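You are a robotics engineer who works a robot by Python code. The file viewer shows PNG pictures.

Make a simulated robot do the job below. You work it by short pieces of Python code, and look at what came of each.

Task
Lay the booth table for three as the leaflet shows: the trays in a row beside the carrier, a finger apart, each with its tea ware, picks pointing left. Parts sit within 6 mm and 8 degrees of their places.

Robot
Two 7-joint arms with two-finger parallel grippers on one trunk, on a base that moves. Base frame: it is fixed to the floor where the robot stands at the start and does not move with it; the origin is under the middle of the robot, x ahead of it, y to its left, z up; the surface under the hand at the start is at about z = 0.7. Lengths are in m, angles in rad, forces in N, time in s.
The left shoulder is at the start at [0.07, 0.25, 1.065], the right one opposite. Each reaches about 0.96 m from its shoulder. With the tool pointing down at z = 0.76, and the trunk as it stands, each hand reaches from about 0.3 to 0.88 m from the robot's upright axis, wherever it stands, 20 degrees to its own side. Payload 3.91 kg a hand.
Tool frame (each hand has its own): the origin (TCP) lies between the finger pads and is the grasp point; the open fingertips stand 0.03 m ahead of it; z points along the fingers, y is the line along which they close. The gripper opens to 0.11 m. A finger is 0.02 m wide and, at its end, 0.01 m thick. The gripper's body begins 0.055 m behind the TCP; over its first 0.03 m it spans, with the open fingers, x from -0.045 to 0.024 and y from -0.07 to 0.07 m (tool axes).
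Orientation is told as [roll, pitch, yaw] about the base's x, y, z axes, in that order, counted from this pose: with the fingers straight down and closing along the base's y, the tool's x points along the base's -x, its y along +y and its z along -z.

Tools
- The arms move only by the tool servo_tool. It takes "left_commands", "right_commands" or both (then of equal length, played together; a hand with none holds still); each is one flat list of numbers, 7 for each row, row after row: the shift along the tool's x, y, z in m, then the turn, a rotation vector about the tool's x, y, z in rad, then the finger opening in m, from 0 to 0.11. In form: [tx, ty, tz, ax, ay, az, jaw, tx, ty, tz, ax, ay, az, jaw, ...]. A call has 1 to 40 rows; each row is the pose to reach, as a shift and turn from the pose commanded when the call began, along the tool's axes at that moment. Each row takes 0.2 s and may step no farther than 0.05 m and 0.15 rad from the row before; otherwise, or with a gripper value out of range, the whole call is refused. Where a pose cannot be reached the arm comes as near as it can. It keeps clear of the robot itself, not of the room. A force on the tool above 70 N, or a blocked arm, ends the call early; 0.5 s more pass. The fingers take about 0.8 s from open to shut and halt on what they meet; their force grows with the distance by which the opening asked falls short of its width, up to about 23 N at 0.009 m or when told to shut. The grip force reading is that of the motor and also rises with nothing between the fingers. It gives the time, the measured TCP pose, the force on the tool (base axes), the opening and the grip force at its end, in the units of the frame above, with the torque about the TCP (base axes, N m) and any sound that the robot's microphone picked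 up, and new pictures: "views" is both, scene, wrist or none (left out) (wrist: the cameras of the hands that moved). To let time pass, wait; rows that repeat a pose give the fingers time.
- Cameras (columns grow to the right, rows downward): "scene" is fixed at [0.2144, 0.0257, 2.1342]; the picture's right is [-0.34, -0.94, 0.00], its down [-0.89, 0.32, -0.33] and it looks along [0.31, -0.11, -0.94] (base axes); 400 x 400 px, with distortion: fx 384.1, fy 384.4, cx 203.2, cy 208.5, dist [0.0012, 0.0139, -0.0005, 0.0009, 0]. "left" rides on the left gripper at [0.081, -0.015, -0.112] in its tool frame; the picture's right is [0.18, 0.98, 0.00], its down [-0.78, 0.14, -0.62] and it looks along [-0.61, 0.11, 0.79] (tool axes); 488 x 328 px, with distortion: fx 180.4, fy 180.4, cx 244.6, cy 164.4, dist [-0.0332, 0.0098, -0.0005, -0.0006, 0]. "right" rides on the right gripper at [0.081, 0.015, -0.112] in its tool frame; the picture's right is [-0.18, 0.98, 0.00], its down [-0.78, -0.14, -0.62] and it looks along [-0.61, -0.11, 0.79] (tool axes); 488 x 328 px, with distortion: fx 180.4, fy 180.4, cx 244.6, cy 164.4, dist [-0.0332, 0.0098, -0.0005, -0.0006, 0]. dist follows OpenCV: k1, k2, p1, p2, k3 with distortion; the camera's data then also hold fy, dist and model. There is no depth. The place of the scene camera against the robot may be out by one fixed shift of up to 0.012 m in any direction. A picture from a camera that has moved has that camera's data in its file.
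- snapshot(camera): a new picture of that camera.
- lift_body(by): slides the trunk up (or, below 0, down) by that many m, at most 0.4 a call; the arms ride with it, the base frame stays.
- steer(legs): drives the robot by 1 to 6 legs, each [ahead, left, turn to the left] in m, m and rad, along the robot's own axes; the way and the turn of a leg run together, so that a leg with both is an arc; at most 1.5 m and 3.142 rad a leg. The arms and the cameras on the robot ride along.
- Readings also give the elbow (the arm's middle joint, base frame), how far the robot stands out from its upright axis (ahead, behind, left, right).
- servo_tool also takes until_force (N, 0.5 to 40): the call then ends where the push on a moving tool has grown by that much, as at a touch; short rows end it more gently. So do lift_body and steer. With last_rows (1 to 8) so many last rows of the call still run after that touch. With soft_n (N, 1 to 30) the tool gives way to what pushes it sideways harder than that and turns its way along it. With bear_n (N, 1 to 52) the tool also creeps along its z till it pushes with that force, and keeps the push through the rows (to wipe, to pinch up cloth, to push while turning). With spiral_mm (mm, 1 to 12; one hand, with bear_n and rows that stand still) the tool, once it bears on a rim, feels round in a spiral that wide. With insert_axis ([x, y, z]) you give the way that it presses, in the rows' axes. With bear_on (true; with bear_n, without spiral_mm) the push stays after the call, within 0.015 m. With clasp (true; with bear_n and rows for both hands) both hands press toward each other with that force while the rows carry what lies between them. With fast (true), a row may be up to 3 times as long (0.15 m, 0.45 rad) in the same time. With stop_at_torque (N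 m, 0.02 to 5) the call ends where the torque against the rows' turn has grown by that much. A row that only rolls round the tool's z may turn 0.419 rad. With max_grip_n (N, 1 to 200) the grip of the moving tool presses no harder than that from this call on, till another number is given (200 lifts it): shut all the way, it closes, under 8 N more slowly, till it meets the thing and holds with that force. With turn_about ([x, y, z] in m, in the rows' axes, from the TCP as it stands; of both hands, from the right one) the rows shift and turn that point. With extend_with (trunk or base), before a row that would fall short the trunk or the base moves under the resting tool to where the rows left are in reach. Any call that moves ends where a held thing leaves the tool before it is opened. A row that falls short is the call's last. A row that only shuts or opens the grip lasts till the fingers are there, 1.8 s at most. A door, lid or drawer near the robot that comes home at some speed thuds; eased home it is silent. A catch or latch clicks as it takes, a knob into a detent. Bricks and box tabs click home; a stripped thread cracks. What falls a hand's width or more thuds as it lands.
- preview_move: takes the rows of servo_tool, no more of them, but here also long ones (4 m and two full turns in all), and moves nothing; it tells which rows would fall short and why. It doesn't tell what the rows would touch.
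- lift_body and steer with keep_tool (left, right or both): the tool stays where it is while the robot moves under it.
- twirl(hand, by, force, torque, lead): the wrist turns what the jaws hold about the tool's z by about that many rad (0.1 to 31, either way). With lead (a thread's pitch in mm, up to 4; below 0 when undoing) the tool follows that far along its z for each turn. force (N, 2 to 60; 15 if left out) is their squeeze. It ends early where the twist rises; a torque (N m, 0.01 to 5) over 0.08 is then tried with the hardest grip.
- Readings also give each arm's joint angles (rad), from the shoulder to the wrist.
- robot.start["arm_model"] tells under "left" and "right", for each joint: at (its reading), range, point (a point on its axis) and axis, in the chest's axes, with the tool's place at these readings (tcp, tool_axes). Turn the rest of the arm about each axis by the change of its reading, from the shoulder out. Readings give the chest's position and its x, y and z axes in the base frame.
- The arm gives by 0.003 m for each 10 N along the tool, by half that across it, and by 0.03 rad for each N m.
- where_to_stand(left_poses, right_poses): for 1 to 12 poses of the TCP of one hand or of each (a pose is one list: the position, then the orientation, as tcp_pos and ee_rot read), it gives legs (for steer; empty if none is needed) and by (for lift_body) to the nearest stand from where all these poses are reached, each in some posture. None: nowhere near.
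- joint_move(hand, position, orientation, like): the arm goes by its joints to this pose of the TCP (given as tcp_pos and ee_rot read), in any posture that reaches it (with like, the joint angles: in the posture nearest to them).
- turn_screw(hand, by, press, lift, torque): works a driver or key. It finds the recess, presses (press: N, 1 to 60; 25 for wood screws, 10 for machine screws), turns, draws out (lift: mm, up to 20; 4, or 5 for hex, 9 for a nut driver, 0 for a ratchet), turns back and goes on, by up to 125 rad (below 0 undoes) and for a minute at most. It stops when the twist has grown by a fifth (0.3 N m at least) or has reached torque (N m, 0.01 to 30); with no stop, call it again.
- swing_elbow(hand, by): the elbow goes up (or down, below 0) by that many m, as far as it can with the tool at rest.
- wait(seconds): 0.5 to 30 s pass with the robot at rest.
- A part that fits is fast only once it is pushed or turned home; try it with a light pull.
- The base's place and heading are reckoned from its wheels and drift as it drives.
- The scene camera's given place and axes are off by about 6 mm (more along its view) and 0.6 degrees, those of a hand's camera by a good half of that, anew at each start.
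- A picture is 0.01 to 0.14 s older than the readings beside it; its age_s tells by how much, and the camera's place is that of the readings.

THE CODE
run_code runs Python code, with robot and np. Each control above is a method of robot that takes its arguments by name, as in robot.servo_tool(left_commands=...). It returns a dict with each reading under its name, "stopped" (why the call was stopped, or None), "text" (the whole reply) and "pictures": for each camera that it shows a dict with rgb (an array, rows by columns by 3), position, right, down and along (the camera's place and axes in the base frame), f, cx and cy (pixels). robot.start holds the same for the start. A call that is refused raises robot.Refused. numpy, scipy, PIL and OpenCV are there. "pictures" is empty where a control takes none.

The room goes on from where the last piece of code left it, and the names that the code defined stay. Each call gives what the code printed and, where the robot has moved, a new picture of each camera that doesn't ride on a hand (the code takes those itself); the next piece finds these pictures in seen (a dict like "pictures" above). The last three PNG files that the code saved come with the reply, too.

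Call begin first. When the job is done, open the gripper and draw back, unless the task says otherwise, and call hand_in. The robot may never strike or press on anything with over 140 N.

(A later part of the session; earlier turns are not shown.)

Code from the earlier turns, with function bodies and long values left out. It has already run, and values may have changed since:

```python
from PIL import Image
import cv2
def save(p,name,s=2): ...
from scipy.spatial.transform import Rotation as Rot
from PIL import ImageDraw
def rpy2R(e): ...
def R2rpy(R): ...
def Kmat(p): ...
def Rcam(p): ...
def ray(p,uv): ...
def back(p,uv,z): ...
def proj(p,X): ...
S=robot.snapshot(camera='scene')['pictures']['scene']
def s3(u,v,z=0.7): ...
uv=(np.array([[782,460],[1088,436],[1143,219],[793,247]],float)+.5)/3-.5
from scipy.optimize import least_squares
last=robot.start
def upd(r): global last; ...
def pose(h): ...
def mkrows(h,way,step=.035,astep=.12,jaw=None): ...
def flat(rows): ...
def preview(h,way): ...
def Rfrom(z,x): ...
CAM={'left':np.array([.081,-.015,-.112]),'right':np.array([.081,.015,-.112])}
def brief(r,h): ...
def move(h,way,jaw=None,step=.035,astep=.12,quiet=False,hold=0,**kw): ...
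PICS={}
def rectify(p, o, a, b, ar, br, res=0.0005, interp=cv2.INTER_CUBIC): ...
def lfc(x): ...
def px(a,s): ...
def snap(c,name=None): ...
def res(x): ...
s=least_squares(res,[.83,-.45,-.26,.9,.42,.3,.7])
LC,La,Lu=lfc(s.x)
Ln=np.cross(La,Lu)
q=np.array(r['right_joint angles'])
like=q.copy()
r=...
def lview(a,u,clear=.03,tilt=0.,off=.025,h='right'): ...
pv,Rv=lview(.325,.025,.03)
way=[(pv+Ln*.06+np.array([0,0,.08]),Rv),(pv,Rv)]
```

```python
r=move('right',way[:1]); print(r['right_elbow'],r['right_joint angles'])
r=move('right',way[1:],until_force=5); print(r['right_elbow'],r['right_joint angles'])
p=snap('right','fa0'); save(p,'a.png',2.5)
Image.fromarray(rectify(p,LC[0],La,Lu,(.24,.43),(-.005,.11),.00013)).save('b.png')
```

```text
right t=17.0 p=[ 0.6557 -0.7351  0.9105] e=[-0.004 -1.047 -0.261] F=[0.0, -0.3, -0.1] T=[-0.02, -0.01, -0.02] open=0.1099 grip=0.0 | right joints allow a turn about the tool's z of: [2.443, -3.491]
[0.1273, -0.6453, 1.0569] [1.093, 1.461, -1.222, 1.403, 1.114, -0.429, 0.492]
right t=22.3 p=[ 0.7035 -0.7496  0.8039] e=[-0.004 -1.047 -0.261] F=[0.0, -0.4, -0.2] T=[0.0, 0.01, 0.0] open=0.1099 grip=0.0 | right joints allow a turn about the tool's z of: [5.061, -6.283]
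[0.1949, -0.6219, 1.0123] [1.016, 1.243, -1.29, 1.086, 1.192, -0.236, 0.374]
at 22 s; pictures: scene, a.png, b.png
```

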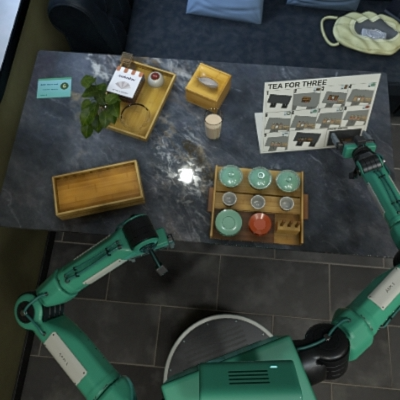

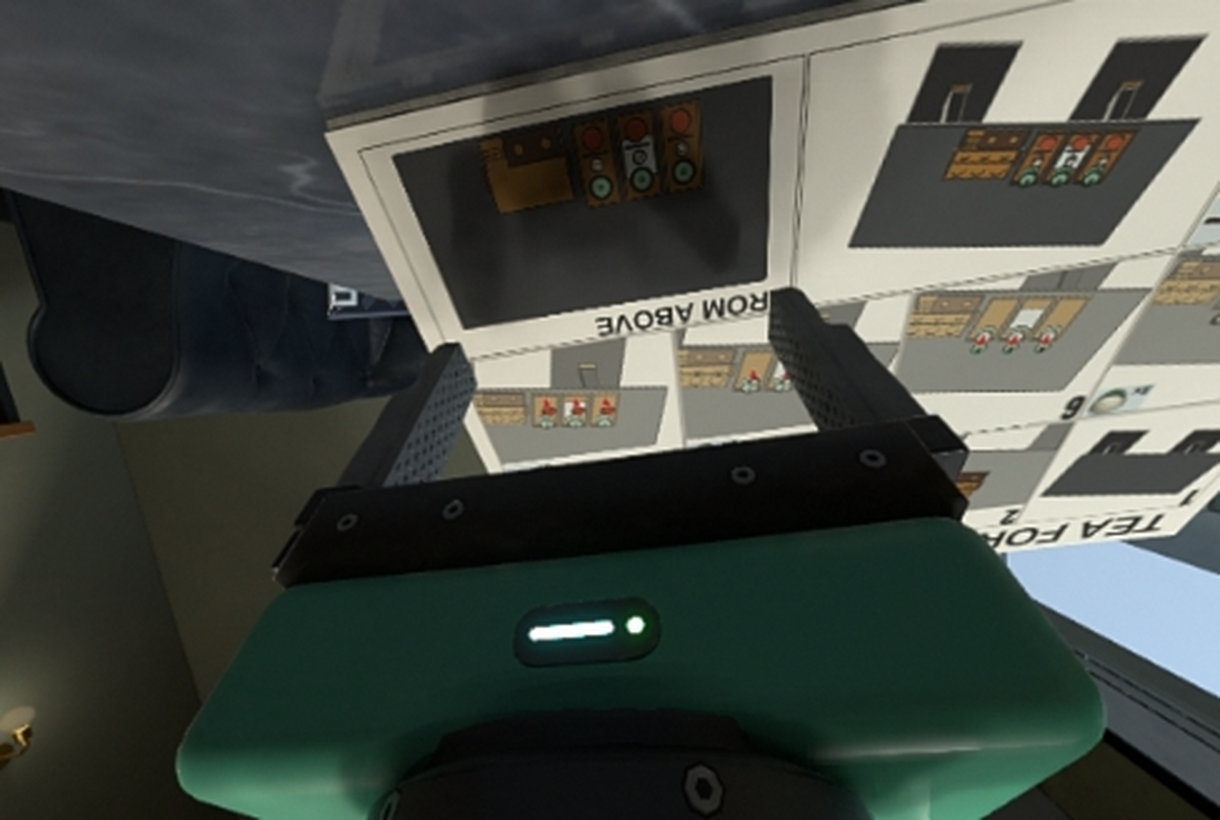

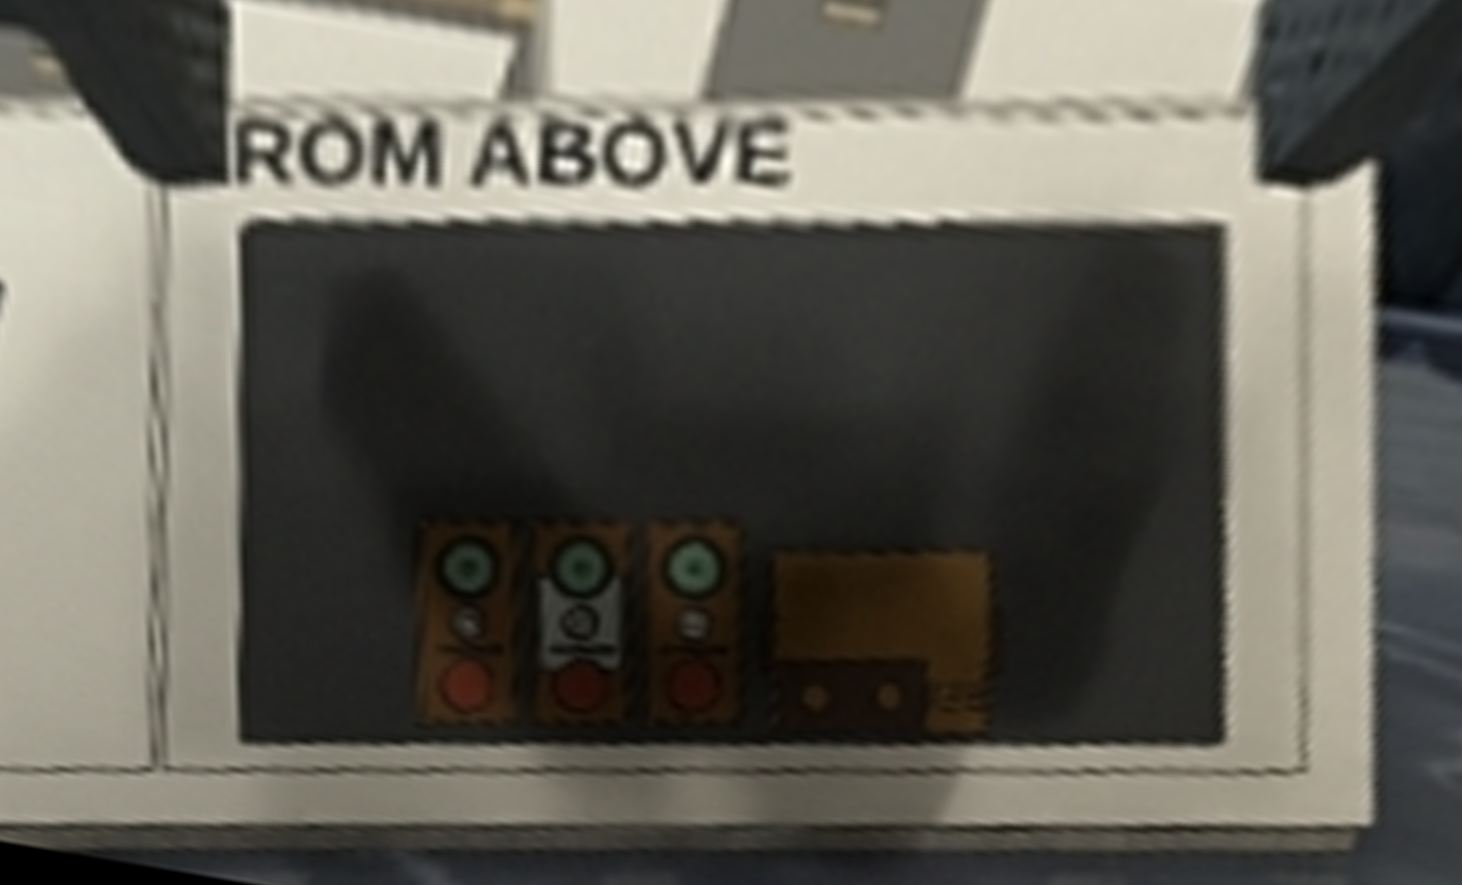

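```python
rng=np.random.default_rng(0)
FA=[]
import time
t0=time.time()
for i in range(30):
    a=.325+rng.uniform(-.035,.035); off=rng.uniform(.018,.035)
    pv,Rv=lview(a,.025,.016+rng.uniform(0,.003),off=off)
    Rv=Rv@Rot.from_rotvec([0,0,rng.uniform(-.06,.06)]).as_matrix()
    r=move('right',[(pv,Rv)],quiet=True,step=.02,hold=1)
    if np.linalg.norm(r['right_contact_force'])>3: print('force',r['right_contact_force']); break
    FA.append(snap('right'))
print(time.time()-t0,r['time'])
Image.fromarray(rectify(FA[-1],LC[0],La,Lu,(.24,.43),(-.005,.11),.00013)).save('b.png')
```

```text
27.750797986984253 47.6
at 48 s; pictures: scene, b.png
```

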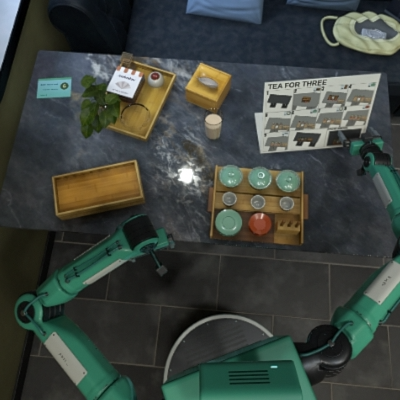

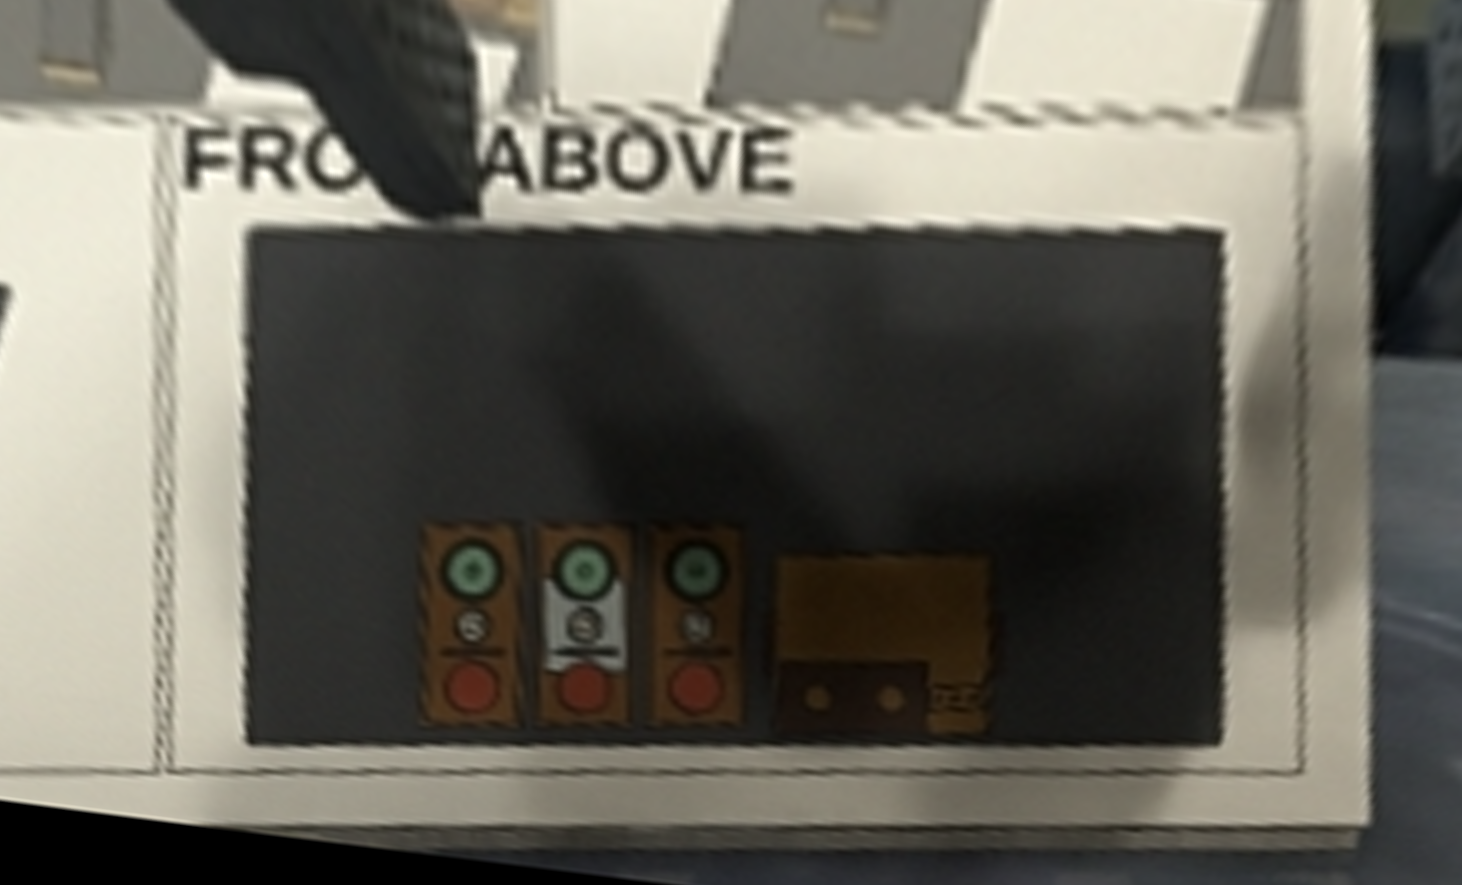

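```python
from scipy import ndimage as ndi, sparse
from scipy.sparse.linalg import lsqr, cg
def superres(pics,ar,br,res=.0001,sub=None,sig=.45,lam=.05,hp=25,mode=cv2.MOTION_HOMOGRAPHY,iters=2):
    ims=[rectify(p,LC[0],La,Lu,ar,br,res).astype(np.float32) for p in pics]
    def feat(im):
        g=np.log(im.mean(2)+12); g=cv2.GaussianBlur(g,(0,0),2.5); return (g-cv2.GaussianBlur(g,(0,0),hp)).astype(np.float32)
    fs=[feat(i) for i in ims]; ref=fs[0]; H,W=ref.shape
    Hs=[np.eye(3,dtype=np.float32) for _ in ims]
    for it in range(iters):
        for i,f in enumerate(fs):
            if it==0:
                (dx,dy),_=cv2.phaseCorrelate(ref,f); 
                if abs(dx)<40 and abs(dy)<40: Hs[i][0,2]=dx; Hs[i][1,2]=dy
            try:
                if mode==cv2.MOTION_HOMOGRAPHY: cc,Hs[i]=cv2.findTransformECC(ref,f,Hs[i],mode,(3,40,1e-5),None,1)
                else:
                    cc,M=cv2.findTransformECC(ref,f,Hs[i][:2].copy(),mode,(3,40,1e-5),None,1); Hs[i][:2]=M
            except Exception as e: print(i,'fail')
        ref=np.mean([cv2.warpPerspective(f,h,(W,H),flags=cv2.INTER_LINEAR|cv2.WARP_INVERSE_MAP,borderMode=cv2.BORDER_REPLICATE) for f,h in zip(fs,Hs)],0).astype(np.float32)
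    al=np.array([cv2.warpPerspective(f,h,(W,H),flags=cv2.INTER_LINEAR|cv2.WARP_INVERSE_MAP,borderMode=cv2.BORDER_REPLICATE) for f,h in zip(ims,Hs)])
    return al,Hs
AR,BR=(.265,.412),(.004,.074)
t0=time.time()
al,Hs=superres(FA,AR,BR)
print(time.time()-t0)
m=al.mean(0)
Image.fromarray(np.clip((m/255)**.7*300,0,255).astype(np.uint8)).save('a.png')
```

```text
4 fail
6 fail
7 fail
14 fail
18 fail
23 fail
4 fail
6 fail
7 fail
14 fail
18 fail
23 fail
124.70794534683228
at 48 s; pictures: a.png
```

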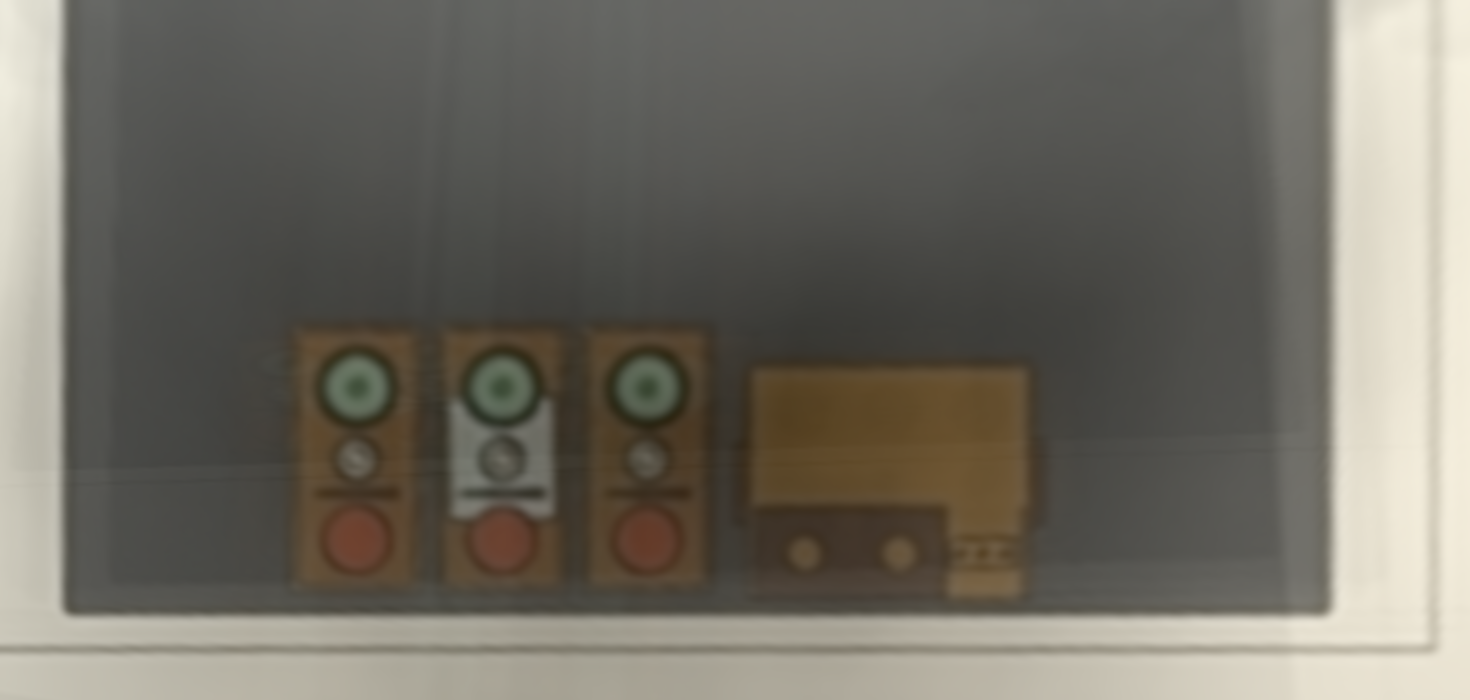

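```python
def register(pics,ar,br,res=.0002,marg=.004,hp=12,mode=cv2.MOTION_AFFINE,refi=0):
    A=(ar[0]-marg,ar[1]+marg);B=(br[0]-marg,br[1]+marg); m=int(round(marg/res))
    def feat(im):
        g=np.log(im.astype(np.float32).mean(2)+12); g=cv2.GaussianBlur(g,(0,0),1.2); return (g-cv2.GaussianBlur(g,(0,0),hp)).astype(np.float32)
    fs=[feat(rectify(p,LC[0],La,Lu,A,B,res)) for p in pics]
    ref=fs[refi][m:-m,m:-m].copy(); H,W=ref.shape; Ms=[None]*len(fs); cc=np.zeros(len(fs))
    for it in range(3):
        for i,f in enumerate(fs):
            if it==0:
                _,_,_,loc=cv2.minMaxLoc(cv2.matchTemplate(f,ref,cv2.TM_CCOEFF_NORMED)); Ms[i]=np.float32([[1,0,loc[0]],[0,1,loc[1]]])
            try: cc[i],Ms[i]=cv2.findTransformECC(ref,f,Ms[i].copy(),mode,(3,25,1e-5),None,1)
            except Exception as e: cc[i]=0
        ref=np.mean([cv2.warpAffine(f,M,(W,H),flags=cv2.INTER_LINEAR|cv2.WARP_INVERSE_MAP) for f,M,c in zip(fs,Ms,cc) if c>.6],0).astype(np.float32)
    return dict(Ms=Ms,cc=cc,A=A,B=B,res=res,W=W,H=H,ar=ar,br=br)
def srsolve(pics,reg,up=2,sig=.4,lam=.15,thr=.7,gs=14):
    res=reg['res'];W,H=reg['W']*up,reg['H']*up
    gx,gy=np.meshgrid((np.arange(W)+.5)/up-.5,(np.arange(H)+.5)/up-.5)
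    ops=[];als=[]
    for p,M,c in zip(pics,reg['Ms'],reg['cc']):
        if c<thr: continue
        x=M[0,0]*gx+M[0,1]*gy+M[0,2]; y=M[1,0]*gx+M[1,1]*gy+M[1,2]
        X=LC[0]+(reg['A'][0]+(x+.5)*res)[...,None]*La+(reg['B'][1]-(y+.5)*res)[...,None]*Lu
        cc=(X-p['position'])@Rcam(p).T; xx=cc[...,0]/cc[...,2]; yy=cc[...,1]/cc[...,2]; k1,k2,p1,p2,k3=p['dist']
        r2=xx*xx+yy*yy; f=1+k1*r2+k2*r2*r2
        u=(xx*f+2*p1*xx*yy+p2*(r2+2*xx*xx))*p['f']+p['cx']; v=(yy*f+p1*(r2+2*yy*yy)+2*p2*xx*yy)*p['fy']+p['cy']
        ops.append((p,u,v)); als.append(cv2.remap(p['rgb'].astype(np.float32),u.astype(np.float32),v.astype(np.float32),cv2.INTER_LINEAR))
    als=np.array(als); Lg=np.log(als.mean(3)+3); refL=np.percentile(Lg,80,axis=0)
    As=[];bs=[]
    for (p,u,v),L in zip(ops,Lg):
        gain=np.exp(cv2.GaussianBlur((refL-L).astype(np.float32),(0,0),gs)).ravel()
        u=u.ravel();v=v.ravel(); ui=np.round(u).astype(int); vi=np.round(v).astype(int); I=[];J=[];V=[]; n=np.arange(len(u))
        for du in(-1,0,1):
            for dv in(-1,0,1):
                w=np.exp(-((ui+du-u)**2+(vi+dv-v)**2)/(2*sig*sig)); ok=(w>.03)&(ui+du>=0)&(ui+du<488)&(vi+dv>=0)&(vi+dv<328)
                I.append(((vi+dv)*488+ui+du)[ok]);J.append(n[ok]);V.append(w[ok])
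        A=sparse.csr_matrix((np.concatenate(V).astype(np.float32),(np.concatenate(I),np.concatenate(J))),shape=(488*328,W*H))
        sw=np.asarray(A.sum(1)).ravel(); keep=np.where(sw>.4*np.median(sw[sw>0]))[0]
        A=sparse.diags(1/sw[keep])@A[keep]; g=A@gain
        b=p['rgb'].reshape(-1,3)[keep]*g[:,None]; wt=1/np.sqrt(np.maximum(g,1))
        As.append(sparse.diags(wt)@A); bs.append(b*wt[:,None])
    A=sparse.vstack(As).tocsr().astype(np.float32); b=np.vstack(bs)
    Dx=sparse.kron(sparse.eye(H),sparse.diags([-1,1],[0,1],shape=(W-1,W))); Dy=sparse.kron(sparse.diags([-1,1],[0,1],shape=(H-1,H)),sparse.eye(W))
    Rg=(lam**2*(Dx.T@Dx+Dy.T@Dy)).tocsr(); At=A.T.tocsr()
    from scipy.sparse.linalg import LinearOperator
    op=LinearOperator((W*H,W*H),lambda x:At@(A@x)+Rg@x)
    x0=als.mean(0).reshape(-1,3)
    return np.stack([cg(op,At@b[:,k],x0=x0[:,k],maxiter=40)[0].reshape(H,W) for k in range(3)],-1)
t0=time.time()
regFA=register(FA,(.287,.376),(.006,.046)); print(regFA['cc'],time.time()-t0)
srFA=srsolve(FA,regFA,lam=.25); print(time.time()-t0,srFA.shape)
def showsr(m,name,s=2,g=.7,k=330):
    im=Image.fromarray(np.clip((np.clip(m,0,None)/255)**g*k,0,255).astype(np.uint8)); im.resize((int(im.width*s),int(im.height*s)),Image.BICUBIC).save(name)
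showsr(srFA,'a.png',1.7); showsr(srFA[:,:500],'b.png',3)
```

```text
[0.9724 0.9714 0.9642 0.9771 0.9755 0.9762 0.9752 0.9708 0.9676 0.9671 0.9721 0.9662 0.9653 0.9769 0.9698 0.9739 0.9707 0.9742 0.967  0.966  0.9754 0.971
 0.9708 0.9712 0.9688 0.9728 0.9704 0.9693 0.9782 0.9747] 5.354649782180786
110.95533037185669 (400, 892, 3)
at 48 s; pictures: a.png, b.png
```

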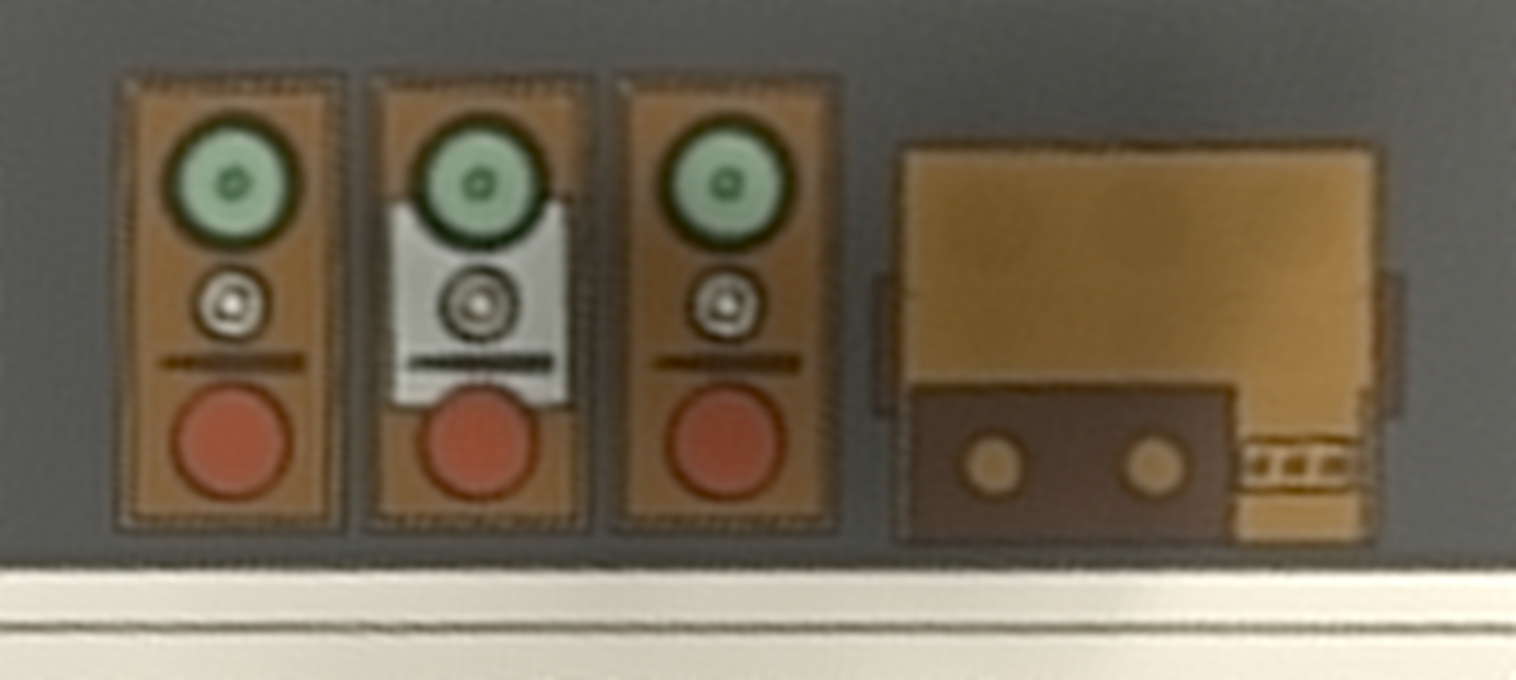

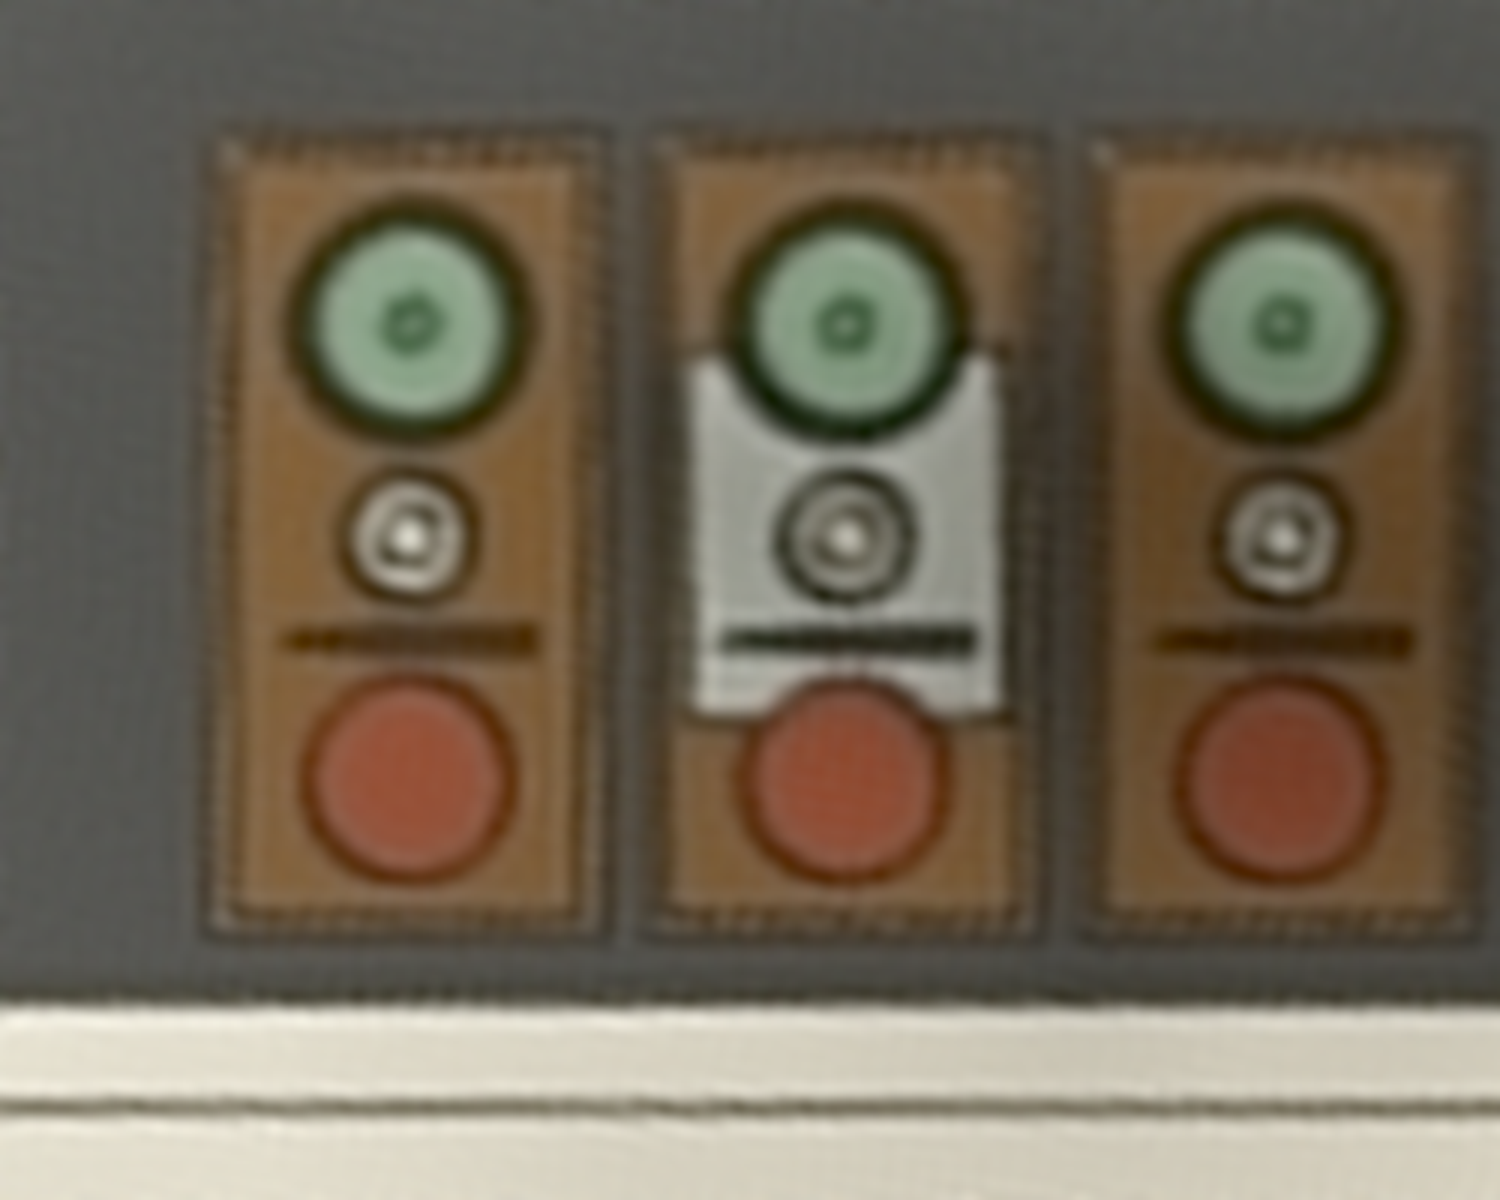

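```python
p0,Rc=pose('right')
r=move('right',[(p0+Ln*.03+Lu*.05,Rc)],quiet=True)
pv,Rv=lview(.27,.225,.05,off=.035); print(preview('right',[(pv,Rv)]))
r=move('right',[(pv,Rv)])
P3=[]
for i in range(12):
    a=.28+rng.uniform(-.02,.02); off=rng.uniform(.03,.04)
    pv,Rv=lview(a,.225,.022+rng.uniform(0,.003),off=off)
    Rv=Rv@Rot.from_rotvec([0,0,rng.uniform(-.06,.06)]).as_matrix()
    r=move('right',[(pv,Rv)],quiet=True,step=.02,hold=1)
    if np.linalg.norm(r['right_contact_force'])>3: print('force',r['right_contact_force']); break
    P3.append(snap('right'))
brief(r,'right')
Image.fromarray(rectify(P3[-1],LC[0],La,Lu,(.10,.42),(.16,.28),.0002)).save('b.png')
```

```text
every row is in reach
right t=49.8 p=[ 0.7945 -0.7159  0.9751] e=[ 0.001 -1.044 -0.274] F=[0.9, 0.0, -0.3] T=[0.03, 0.02, -0.04] open=0.1099 grip=0.1 | right joints allow a turn about the tool's z of: [2.793, -3.142]
right t=58.5 p=[ 0.8146 -0.7436  0.9626] e=[ 0.087 -1.045 -0.359] F=[0.0, 0.2, -0.2] T=[0.01, 0.02, 0.03] open=0.1099 grip=0.0 | right joints allow a turn about the tool's z of: [2.967, -2.967]
at 58 s; pictures: scene, b.png
```

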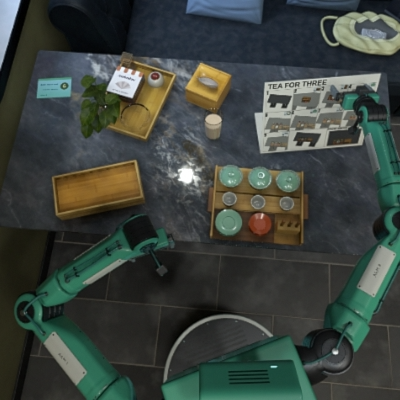

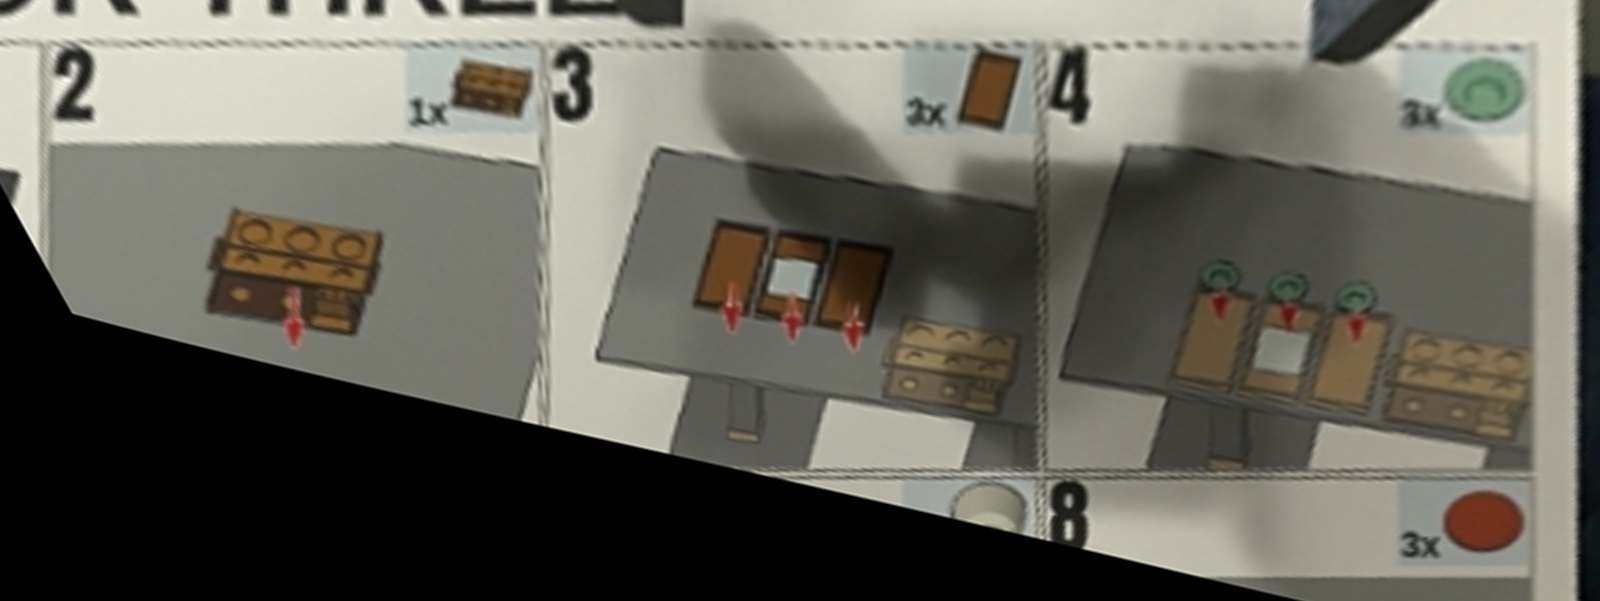

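```python
reg3=register(P3,(.21,.33),(.182,.264),res=.0003); print(reg3['cc'])
sr3=srsolve(P3,reg3,lam=.15)
showsr(sr3,'a.png',1.8,g=1,k=255)
```

```text
[0.9571 0.9442 0.9247 0.9202 0.9461 0.9299 0.8486 0.7877 0.7612 0.9105 0.8397 0.3913]
at 58 s; pictures: a.png
```

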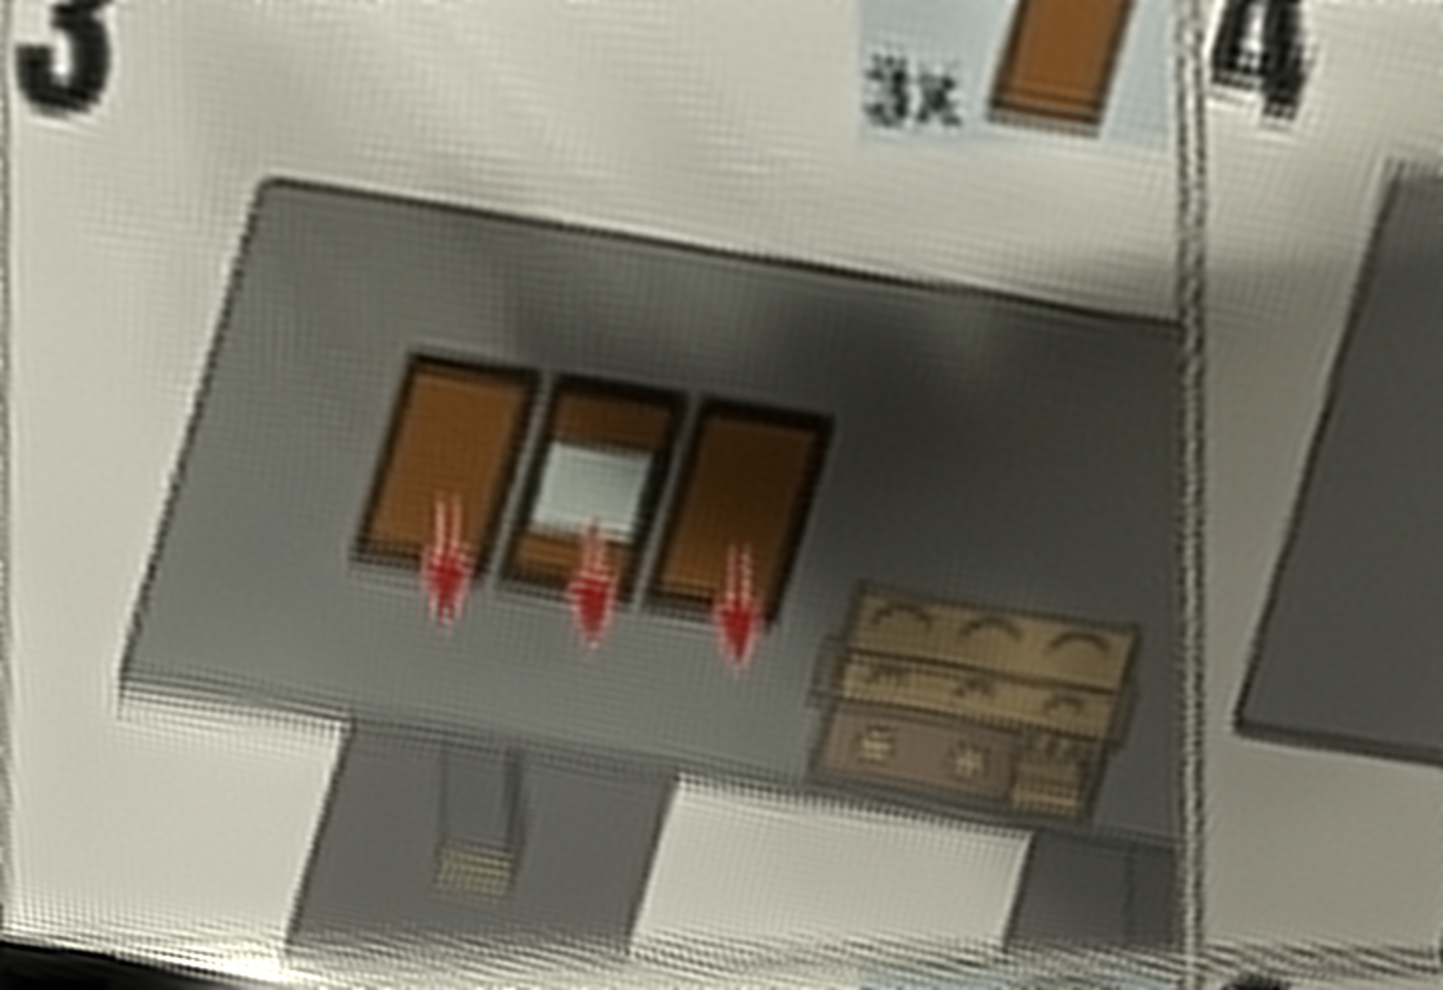

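```python
p0,Rc=pose('right')
r=move('right',[(p0+Ln*.03,Rc)],quiet=True)
out=[]
for nm,(a,u,t) in dict(s78=(.31,.135,.15),s56=(.13,.135,.35),s9=(.14,.05,.6)).items():
    pv,Rv=lview(a,u,.04,tilt=t,off=.05)
    print(nm,pv,pv+Rv@CAM['right'],preview('right',[(pv,Rv)]))
```

```text
s78 [ 0.746  -0.7438  0.8907] [ 0.6168 -0.6928  0.8977] every row is in reach
s56 [ 0.8014 -0.5724  0.9056] [ 0.6763 -0.5225  0.9399] every row is in reach
s9 [ 0.7715 -0.5745  0.8545] [ 0.6585 -0.528   0.9209] every row is in reach
at 60 s; pictures: scene
```

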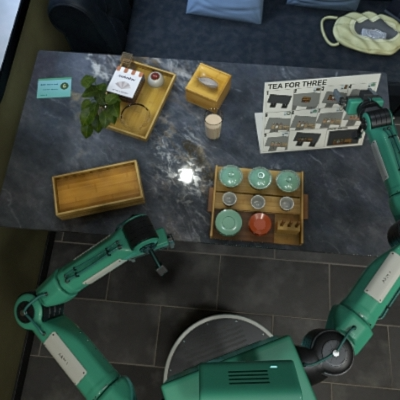

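```python
for nm,(a,u,t,ar,br) in dict(s78=(.31,.135,.15,(.2,.42),(.085,.185)),s56=(.13,.135,.35,(0,.22),(.085,.185)),s9=(.14,.05,.6,(0,.27),(0,.1))).items():
    pv,Rv=lview(a,u,.04,tilt=t,off=.05)
    r=move('right',[(pv,Rv)],hold=1)
    p=snap('right',nm)
    Image.fromarray(rectify(p,LC[0],La,Lu,ar,br,.00018)).save(nm+'.png')
p0,Rc=pose('right')
r=move('right',[(p0+Ln*.05+np.array([0,0,.12]),Rc)])
```

```text
right t=61.7 p=[ 0.7482 -0.7444  0.8899] e=[ 0.004 -0.898 -0.271] F=[0.0, -0.5, 0.8] T=[-0.01, 0.0, 0.03] open=0.1099 grip=0.0 | right joints allow a turn about the tool's z of: [2.793, -3.142]
right t=63.5 p=[ 0.8011 -0.5729  0.9063] e=[-0.001 -0.688 -0.272] F=[-0.1, -0.4, 0.2] T=[0.02, 0.02, -0.05] open=0.1099 grip=0.1 | right joints allow a turn about the tool's z of: [2.443, -3.491]
right t=65.2 p=[ 0.7719 -0.5739  0.8515] e=[ 0.003 -0.445 -0.264] F=[0.2, 0.5, -0.1] T=[0.0, 0.0, 0.03] open=0.1099 grip=0.1 | right joints allow a turn about the tool's z of: [2.618, -3.316]
right t=66.7 p=[ 0.7302 -0.5625  0.9973] e=[ 0.003 -0.445 -0.264] F=[-0.7, -0.2, 0.1] T=[0.0, -0.01, 0.06] open=0.1099 grip=0.0 | right joints allow a turn about the tool's z of: [2.443, -3.316]
at 67 s; pictures: scene, s78.png, s56.png, s9.png
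```

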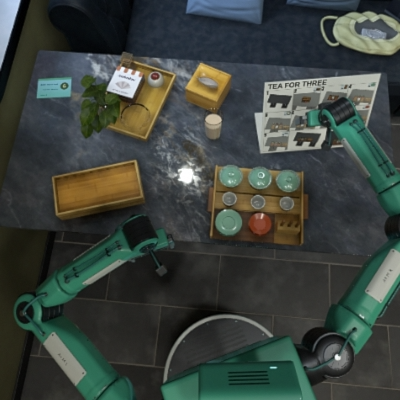

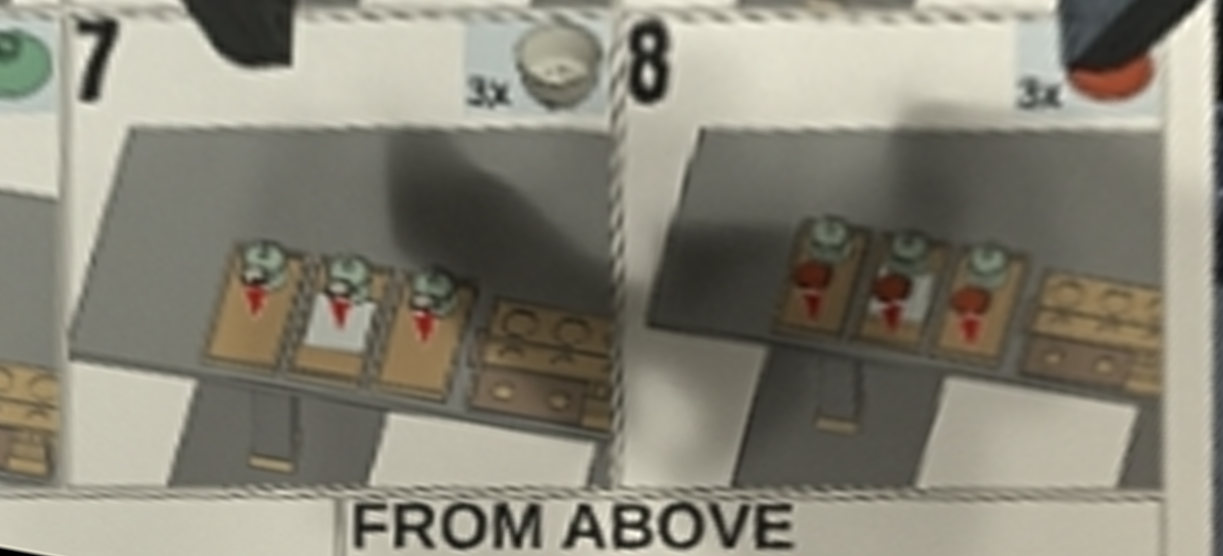

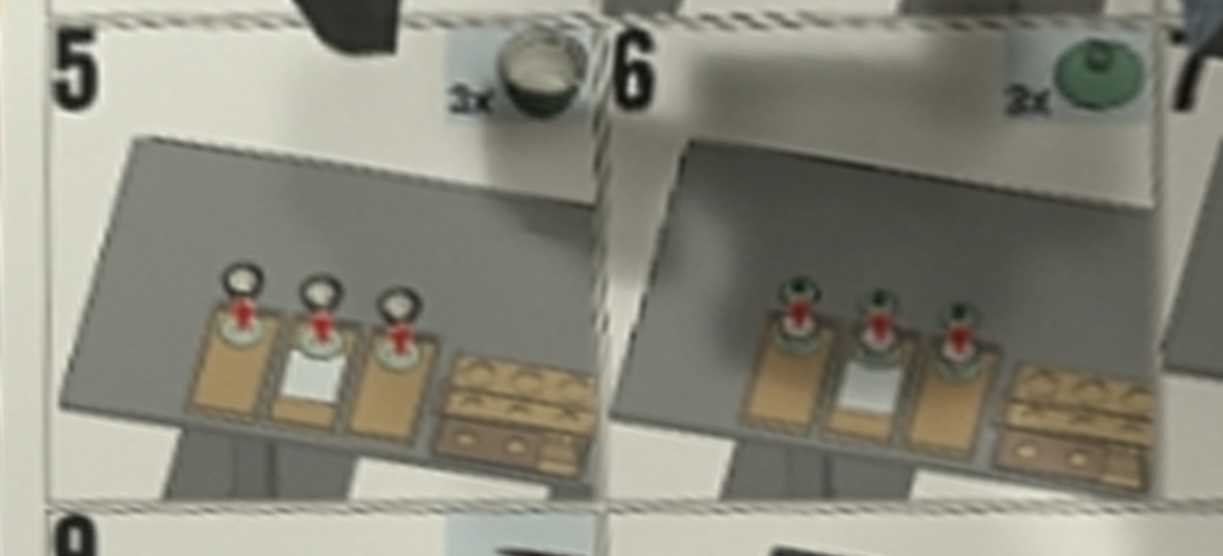

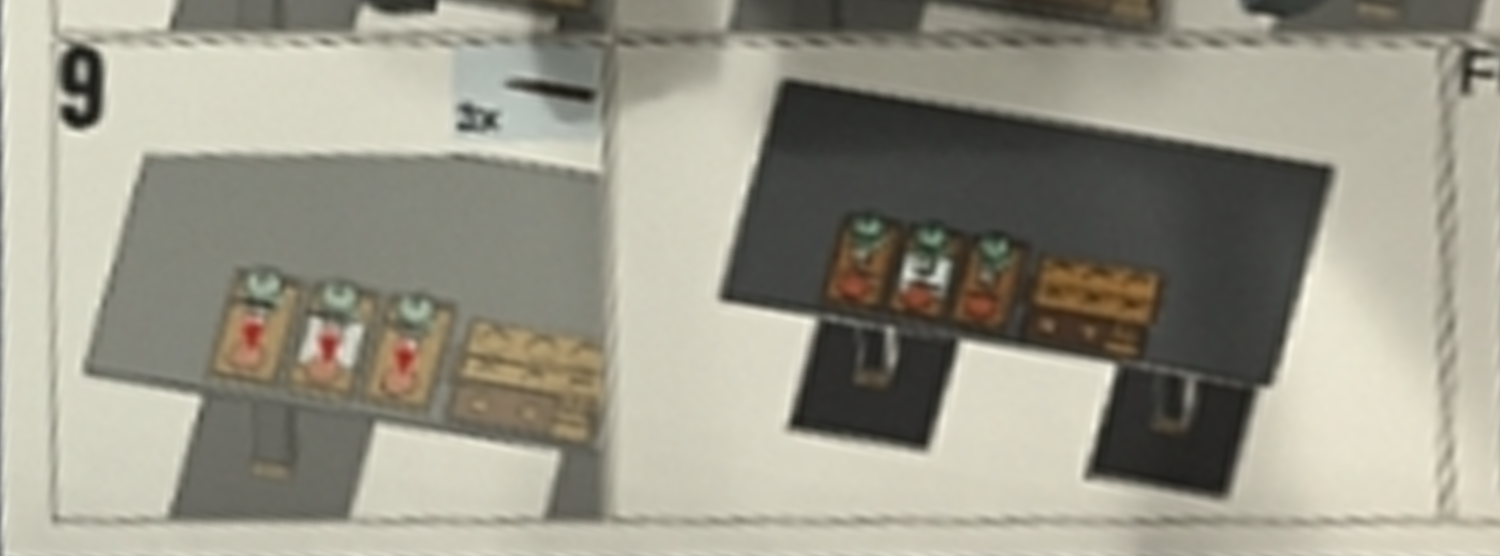

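```python
import pickle
G=np.log(np.clip(srFA,0,None)+10).astype(np.float32)
def symc(G,cx,cy,r0,r1):
    th=np.linspace(0,2*np.pi,72,endpoint=False); rr=np.arange(r0,r1,.5)
    def f(c):
        x=(c[0]+rr[:,None]*np.cos(th)).astype(float); y=(c[1]+rr[:,None]*np.sin(th)).astype(float)
        v=np.stack([ndi.map_coordinates(G[...,k],[y,x],order=1) for k in range(G.shape[2])],-1)
        v=v-v.mean(0,keepdims=True)
        return (v-v.mean(1,keepdims=True)).ravel()
    s=least_squares(f,[cx,cy],diff_step=None,x_scale=1,loss='soft_l1',f_scale=.1,jac='3-point'); return s.x
M={}
for i,x in enumerate((136,282,427)):
    M['lid',i]=symc(G,x,108,2,38); M['cup',i]=symc(G,x,179,10,25); M['dish',i]=symc(G,x,260,20,37)
M['post',0]=symc(G,585,273,5,24); M['post',1]=symc(G,680,273,5,24)
for k,v in M.items(): print(k,v)
try:
    import matplotlib; matplotlib.use('Agg'); import matplotlib.pyplot as plt; HAVE=True
except Exception as e: HAVE=False; print(e)
def plotprof(profs,name,W=1500,Hh=230):
    im=Image.new('RGB',(W,Hh*len(profs)),'white'); d=ImageDraw.Draw(im)
    for j,(t,x0,v) in enumerate(profs):
        n=len(v); sx=W/n; lo,hi=v.min(),v.max()
        for x in range(int(np.ceil(x0/10))*10,x0+n,10):
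            d.line([((x-x0)*sx,j*Hh),((x-x0)*sx,j*Hh+Hh)],fill=(220,220,220)); 
            if x%20==0 or n<200: d.text(((x-x0)*sx+1,j*Hh+Hh-12),str(x),fill='black')
        for k,c in enumerate(('red','green','blue')[:v.shape[1]]):
            d.line([(i*sx,j*Hh+Hh-16-(v[i,k]-lo)/(hi-lo)*(Hh-30)) for i in range(n)],fill=c)
        d.text((5,j*Hh+2),t,fill='black')
    im.save(name)
plotprof([('h trays',55,G[55:295,55:300].mean(0)),('h trays2',300,G[55:295,300:545].mean(0)),('h carrier',500,G[100:150,500:850].mean(0)),('h carrier front',500,G[295:312,500:850].mean(0)),
 ('v trays',25,np.mean([G[25:350,x-50:x+50].mean(1) for x in(136,427)],0)),('v carrier',25,G[25:350,540:720].mean(1)),('h pick',75,np.mean([G[210:217,x-61:x+61].mean(0) for x in(136,282,427)],0))],'a.png')
```

```text
('lid', 0) [136.5304 107.5346]
('cup', 0) [135.882  178.5827]
('dish', 0) [135.8931 259.398 ]
('lid', 1) [282.1971 107.5463]
('cup', 1) [281.5426 178.9547]
('dish', 1) [281.6229 260.8408]
('lid', 2) [427.6529 107.76  ]
('cup', 2) [427.0812 179.0969]
('dish', 2) [426.7453 259.6034]
('post', 0) [584.3733 273.4489]
('post', 1) [679.0676 273.7999]
No module named 'matplotlib'
at 67 s; pictures: a.png
```

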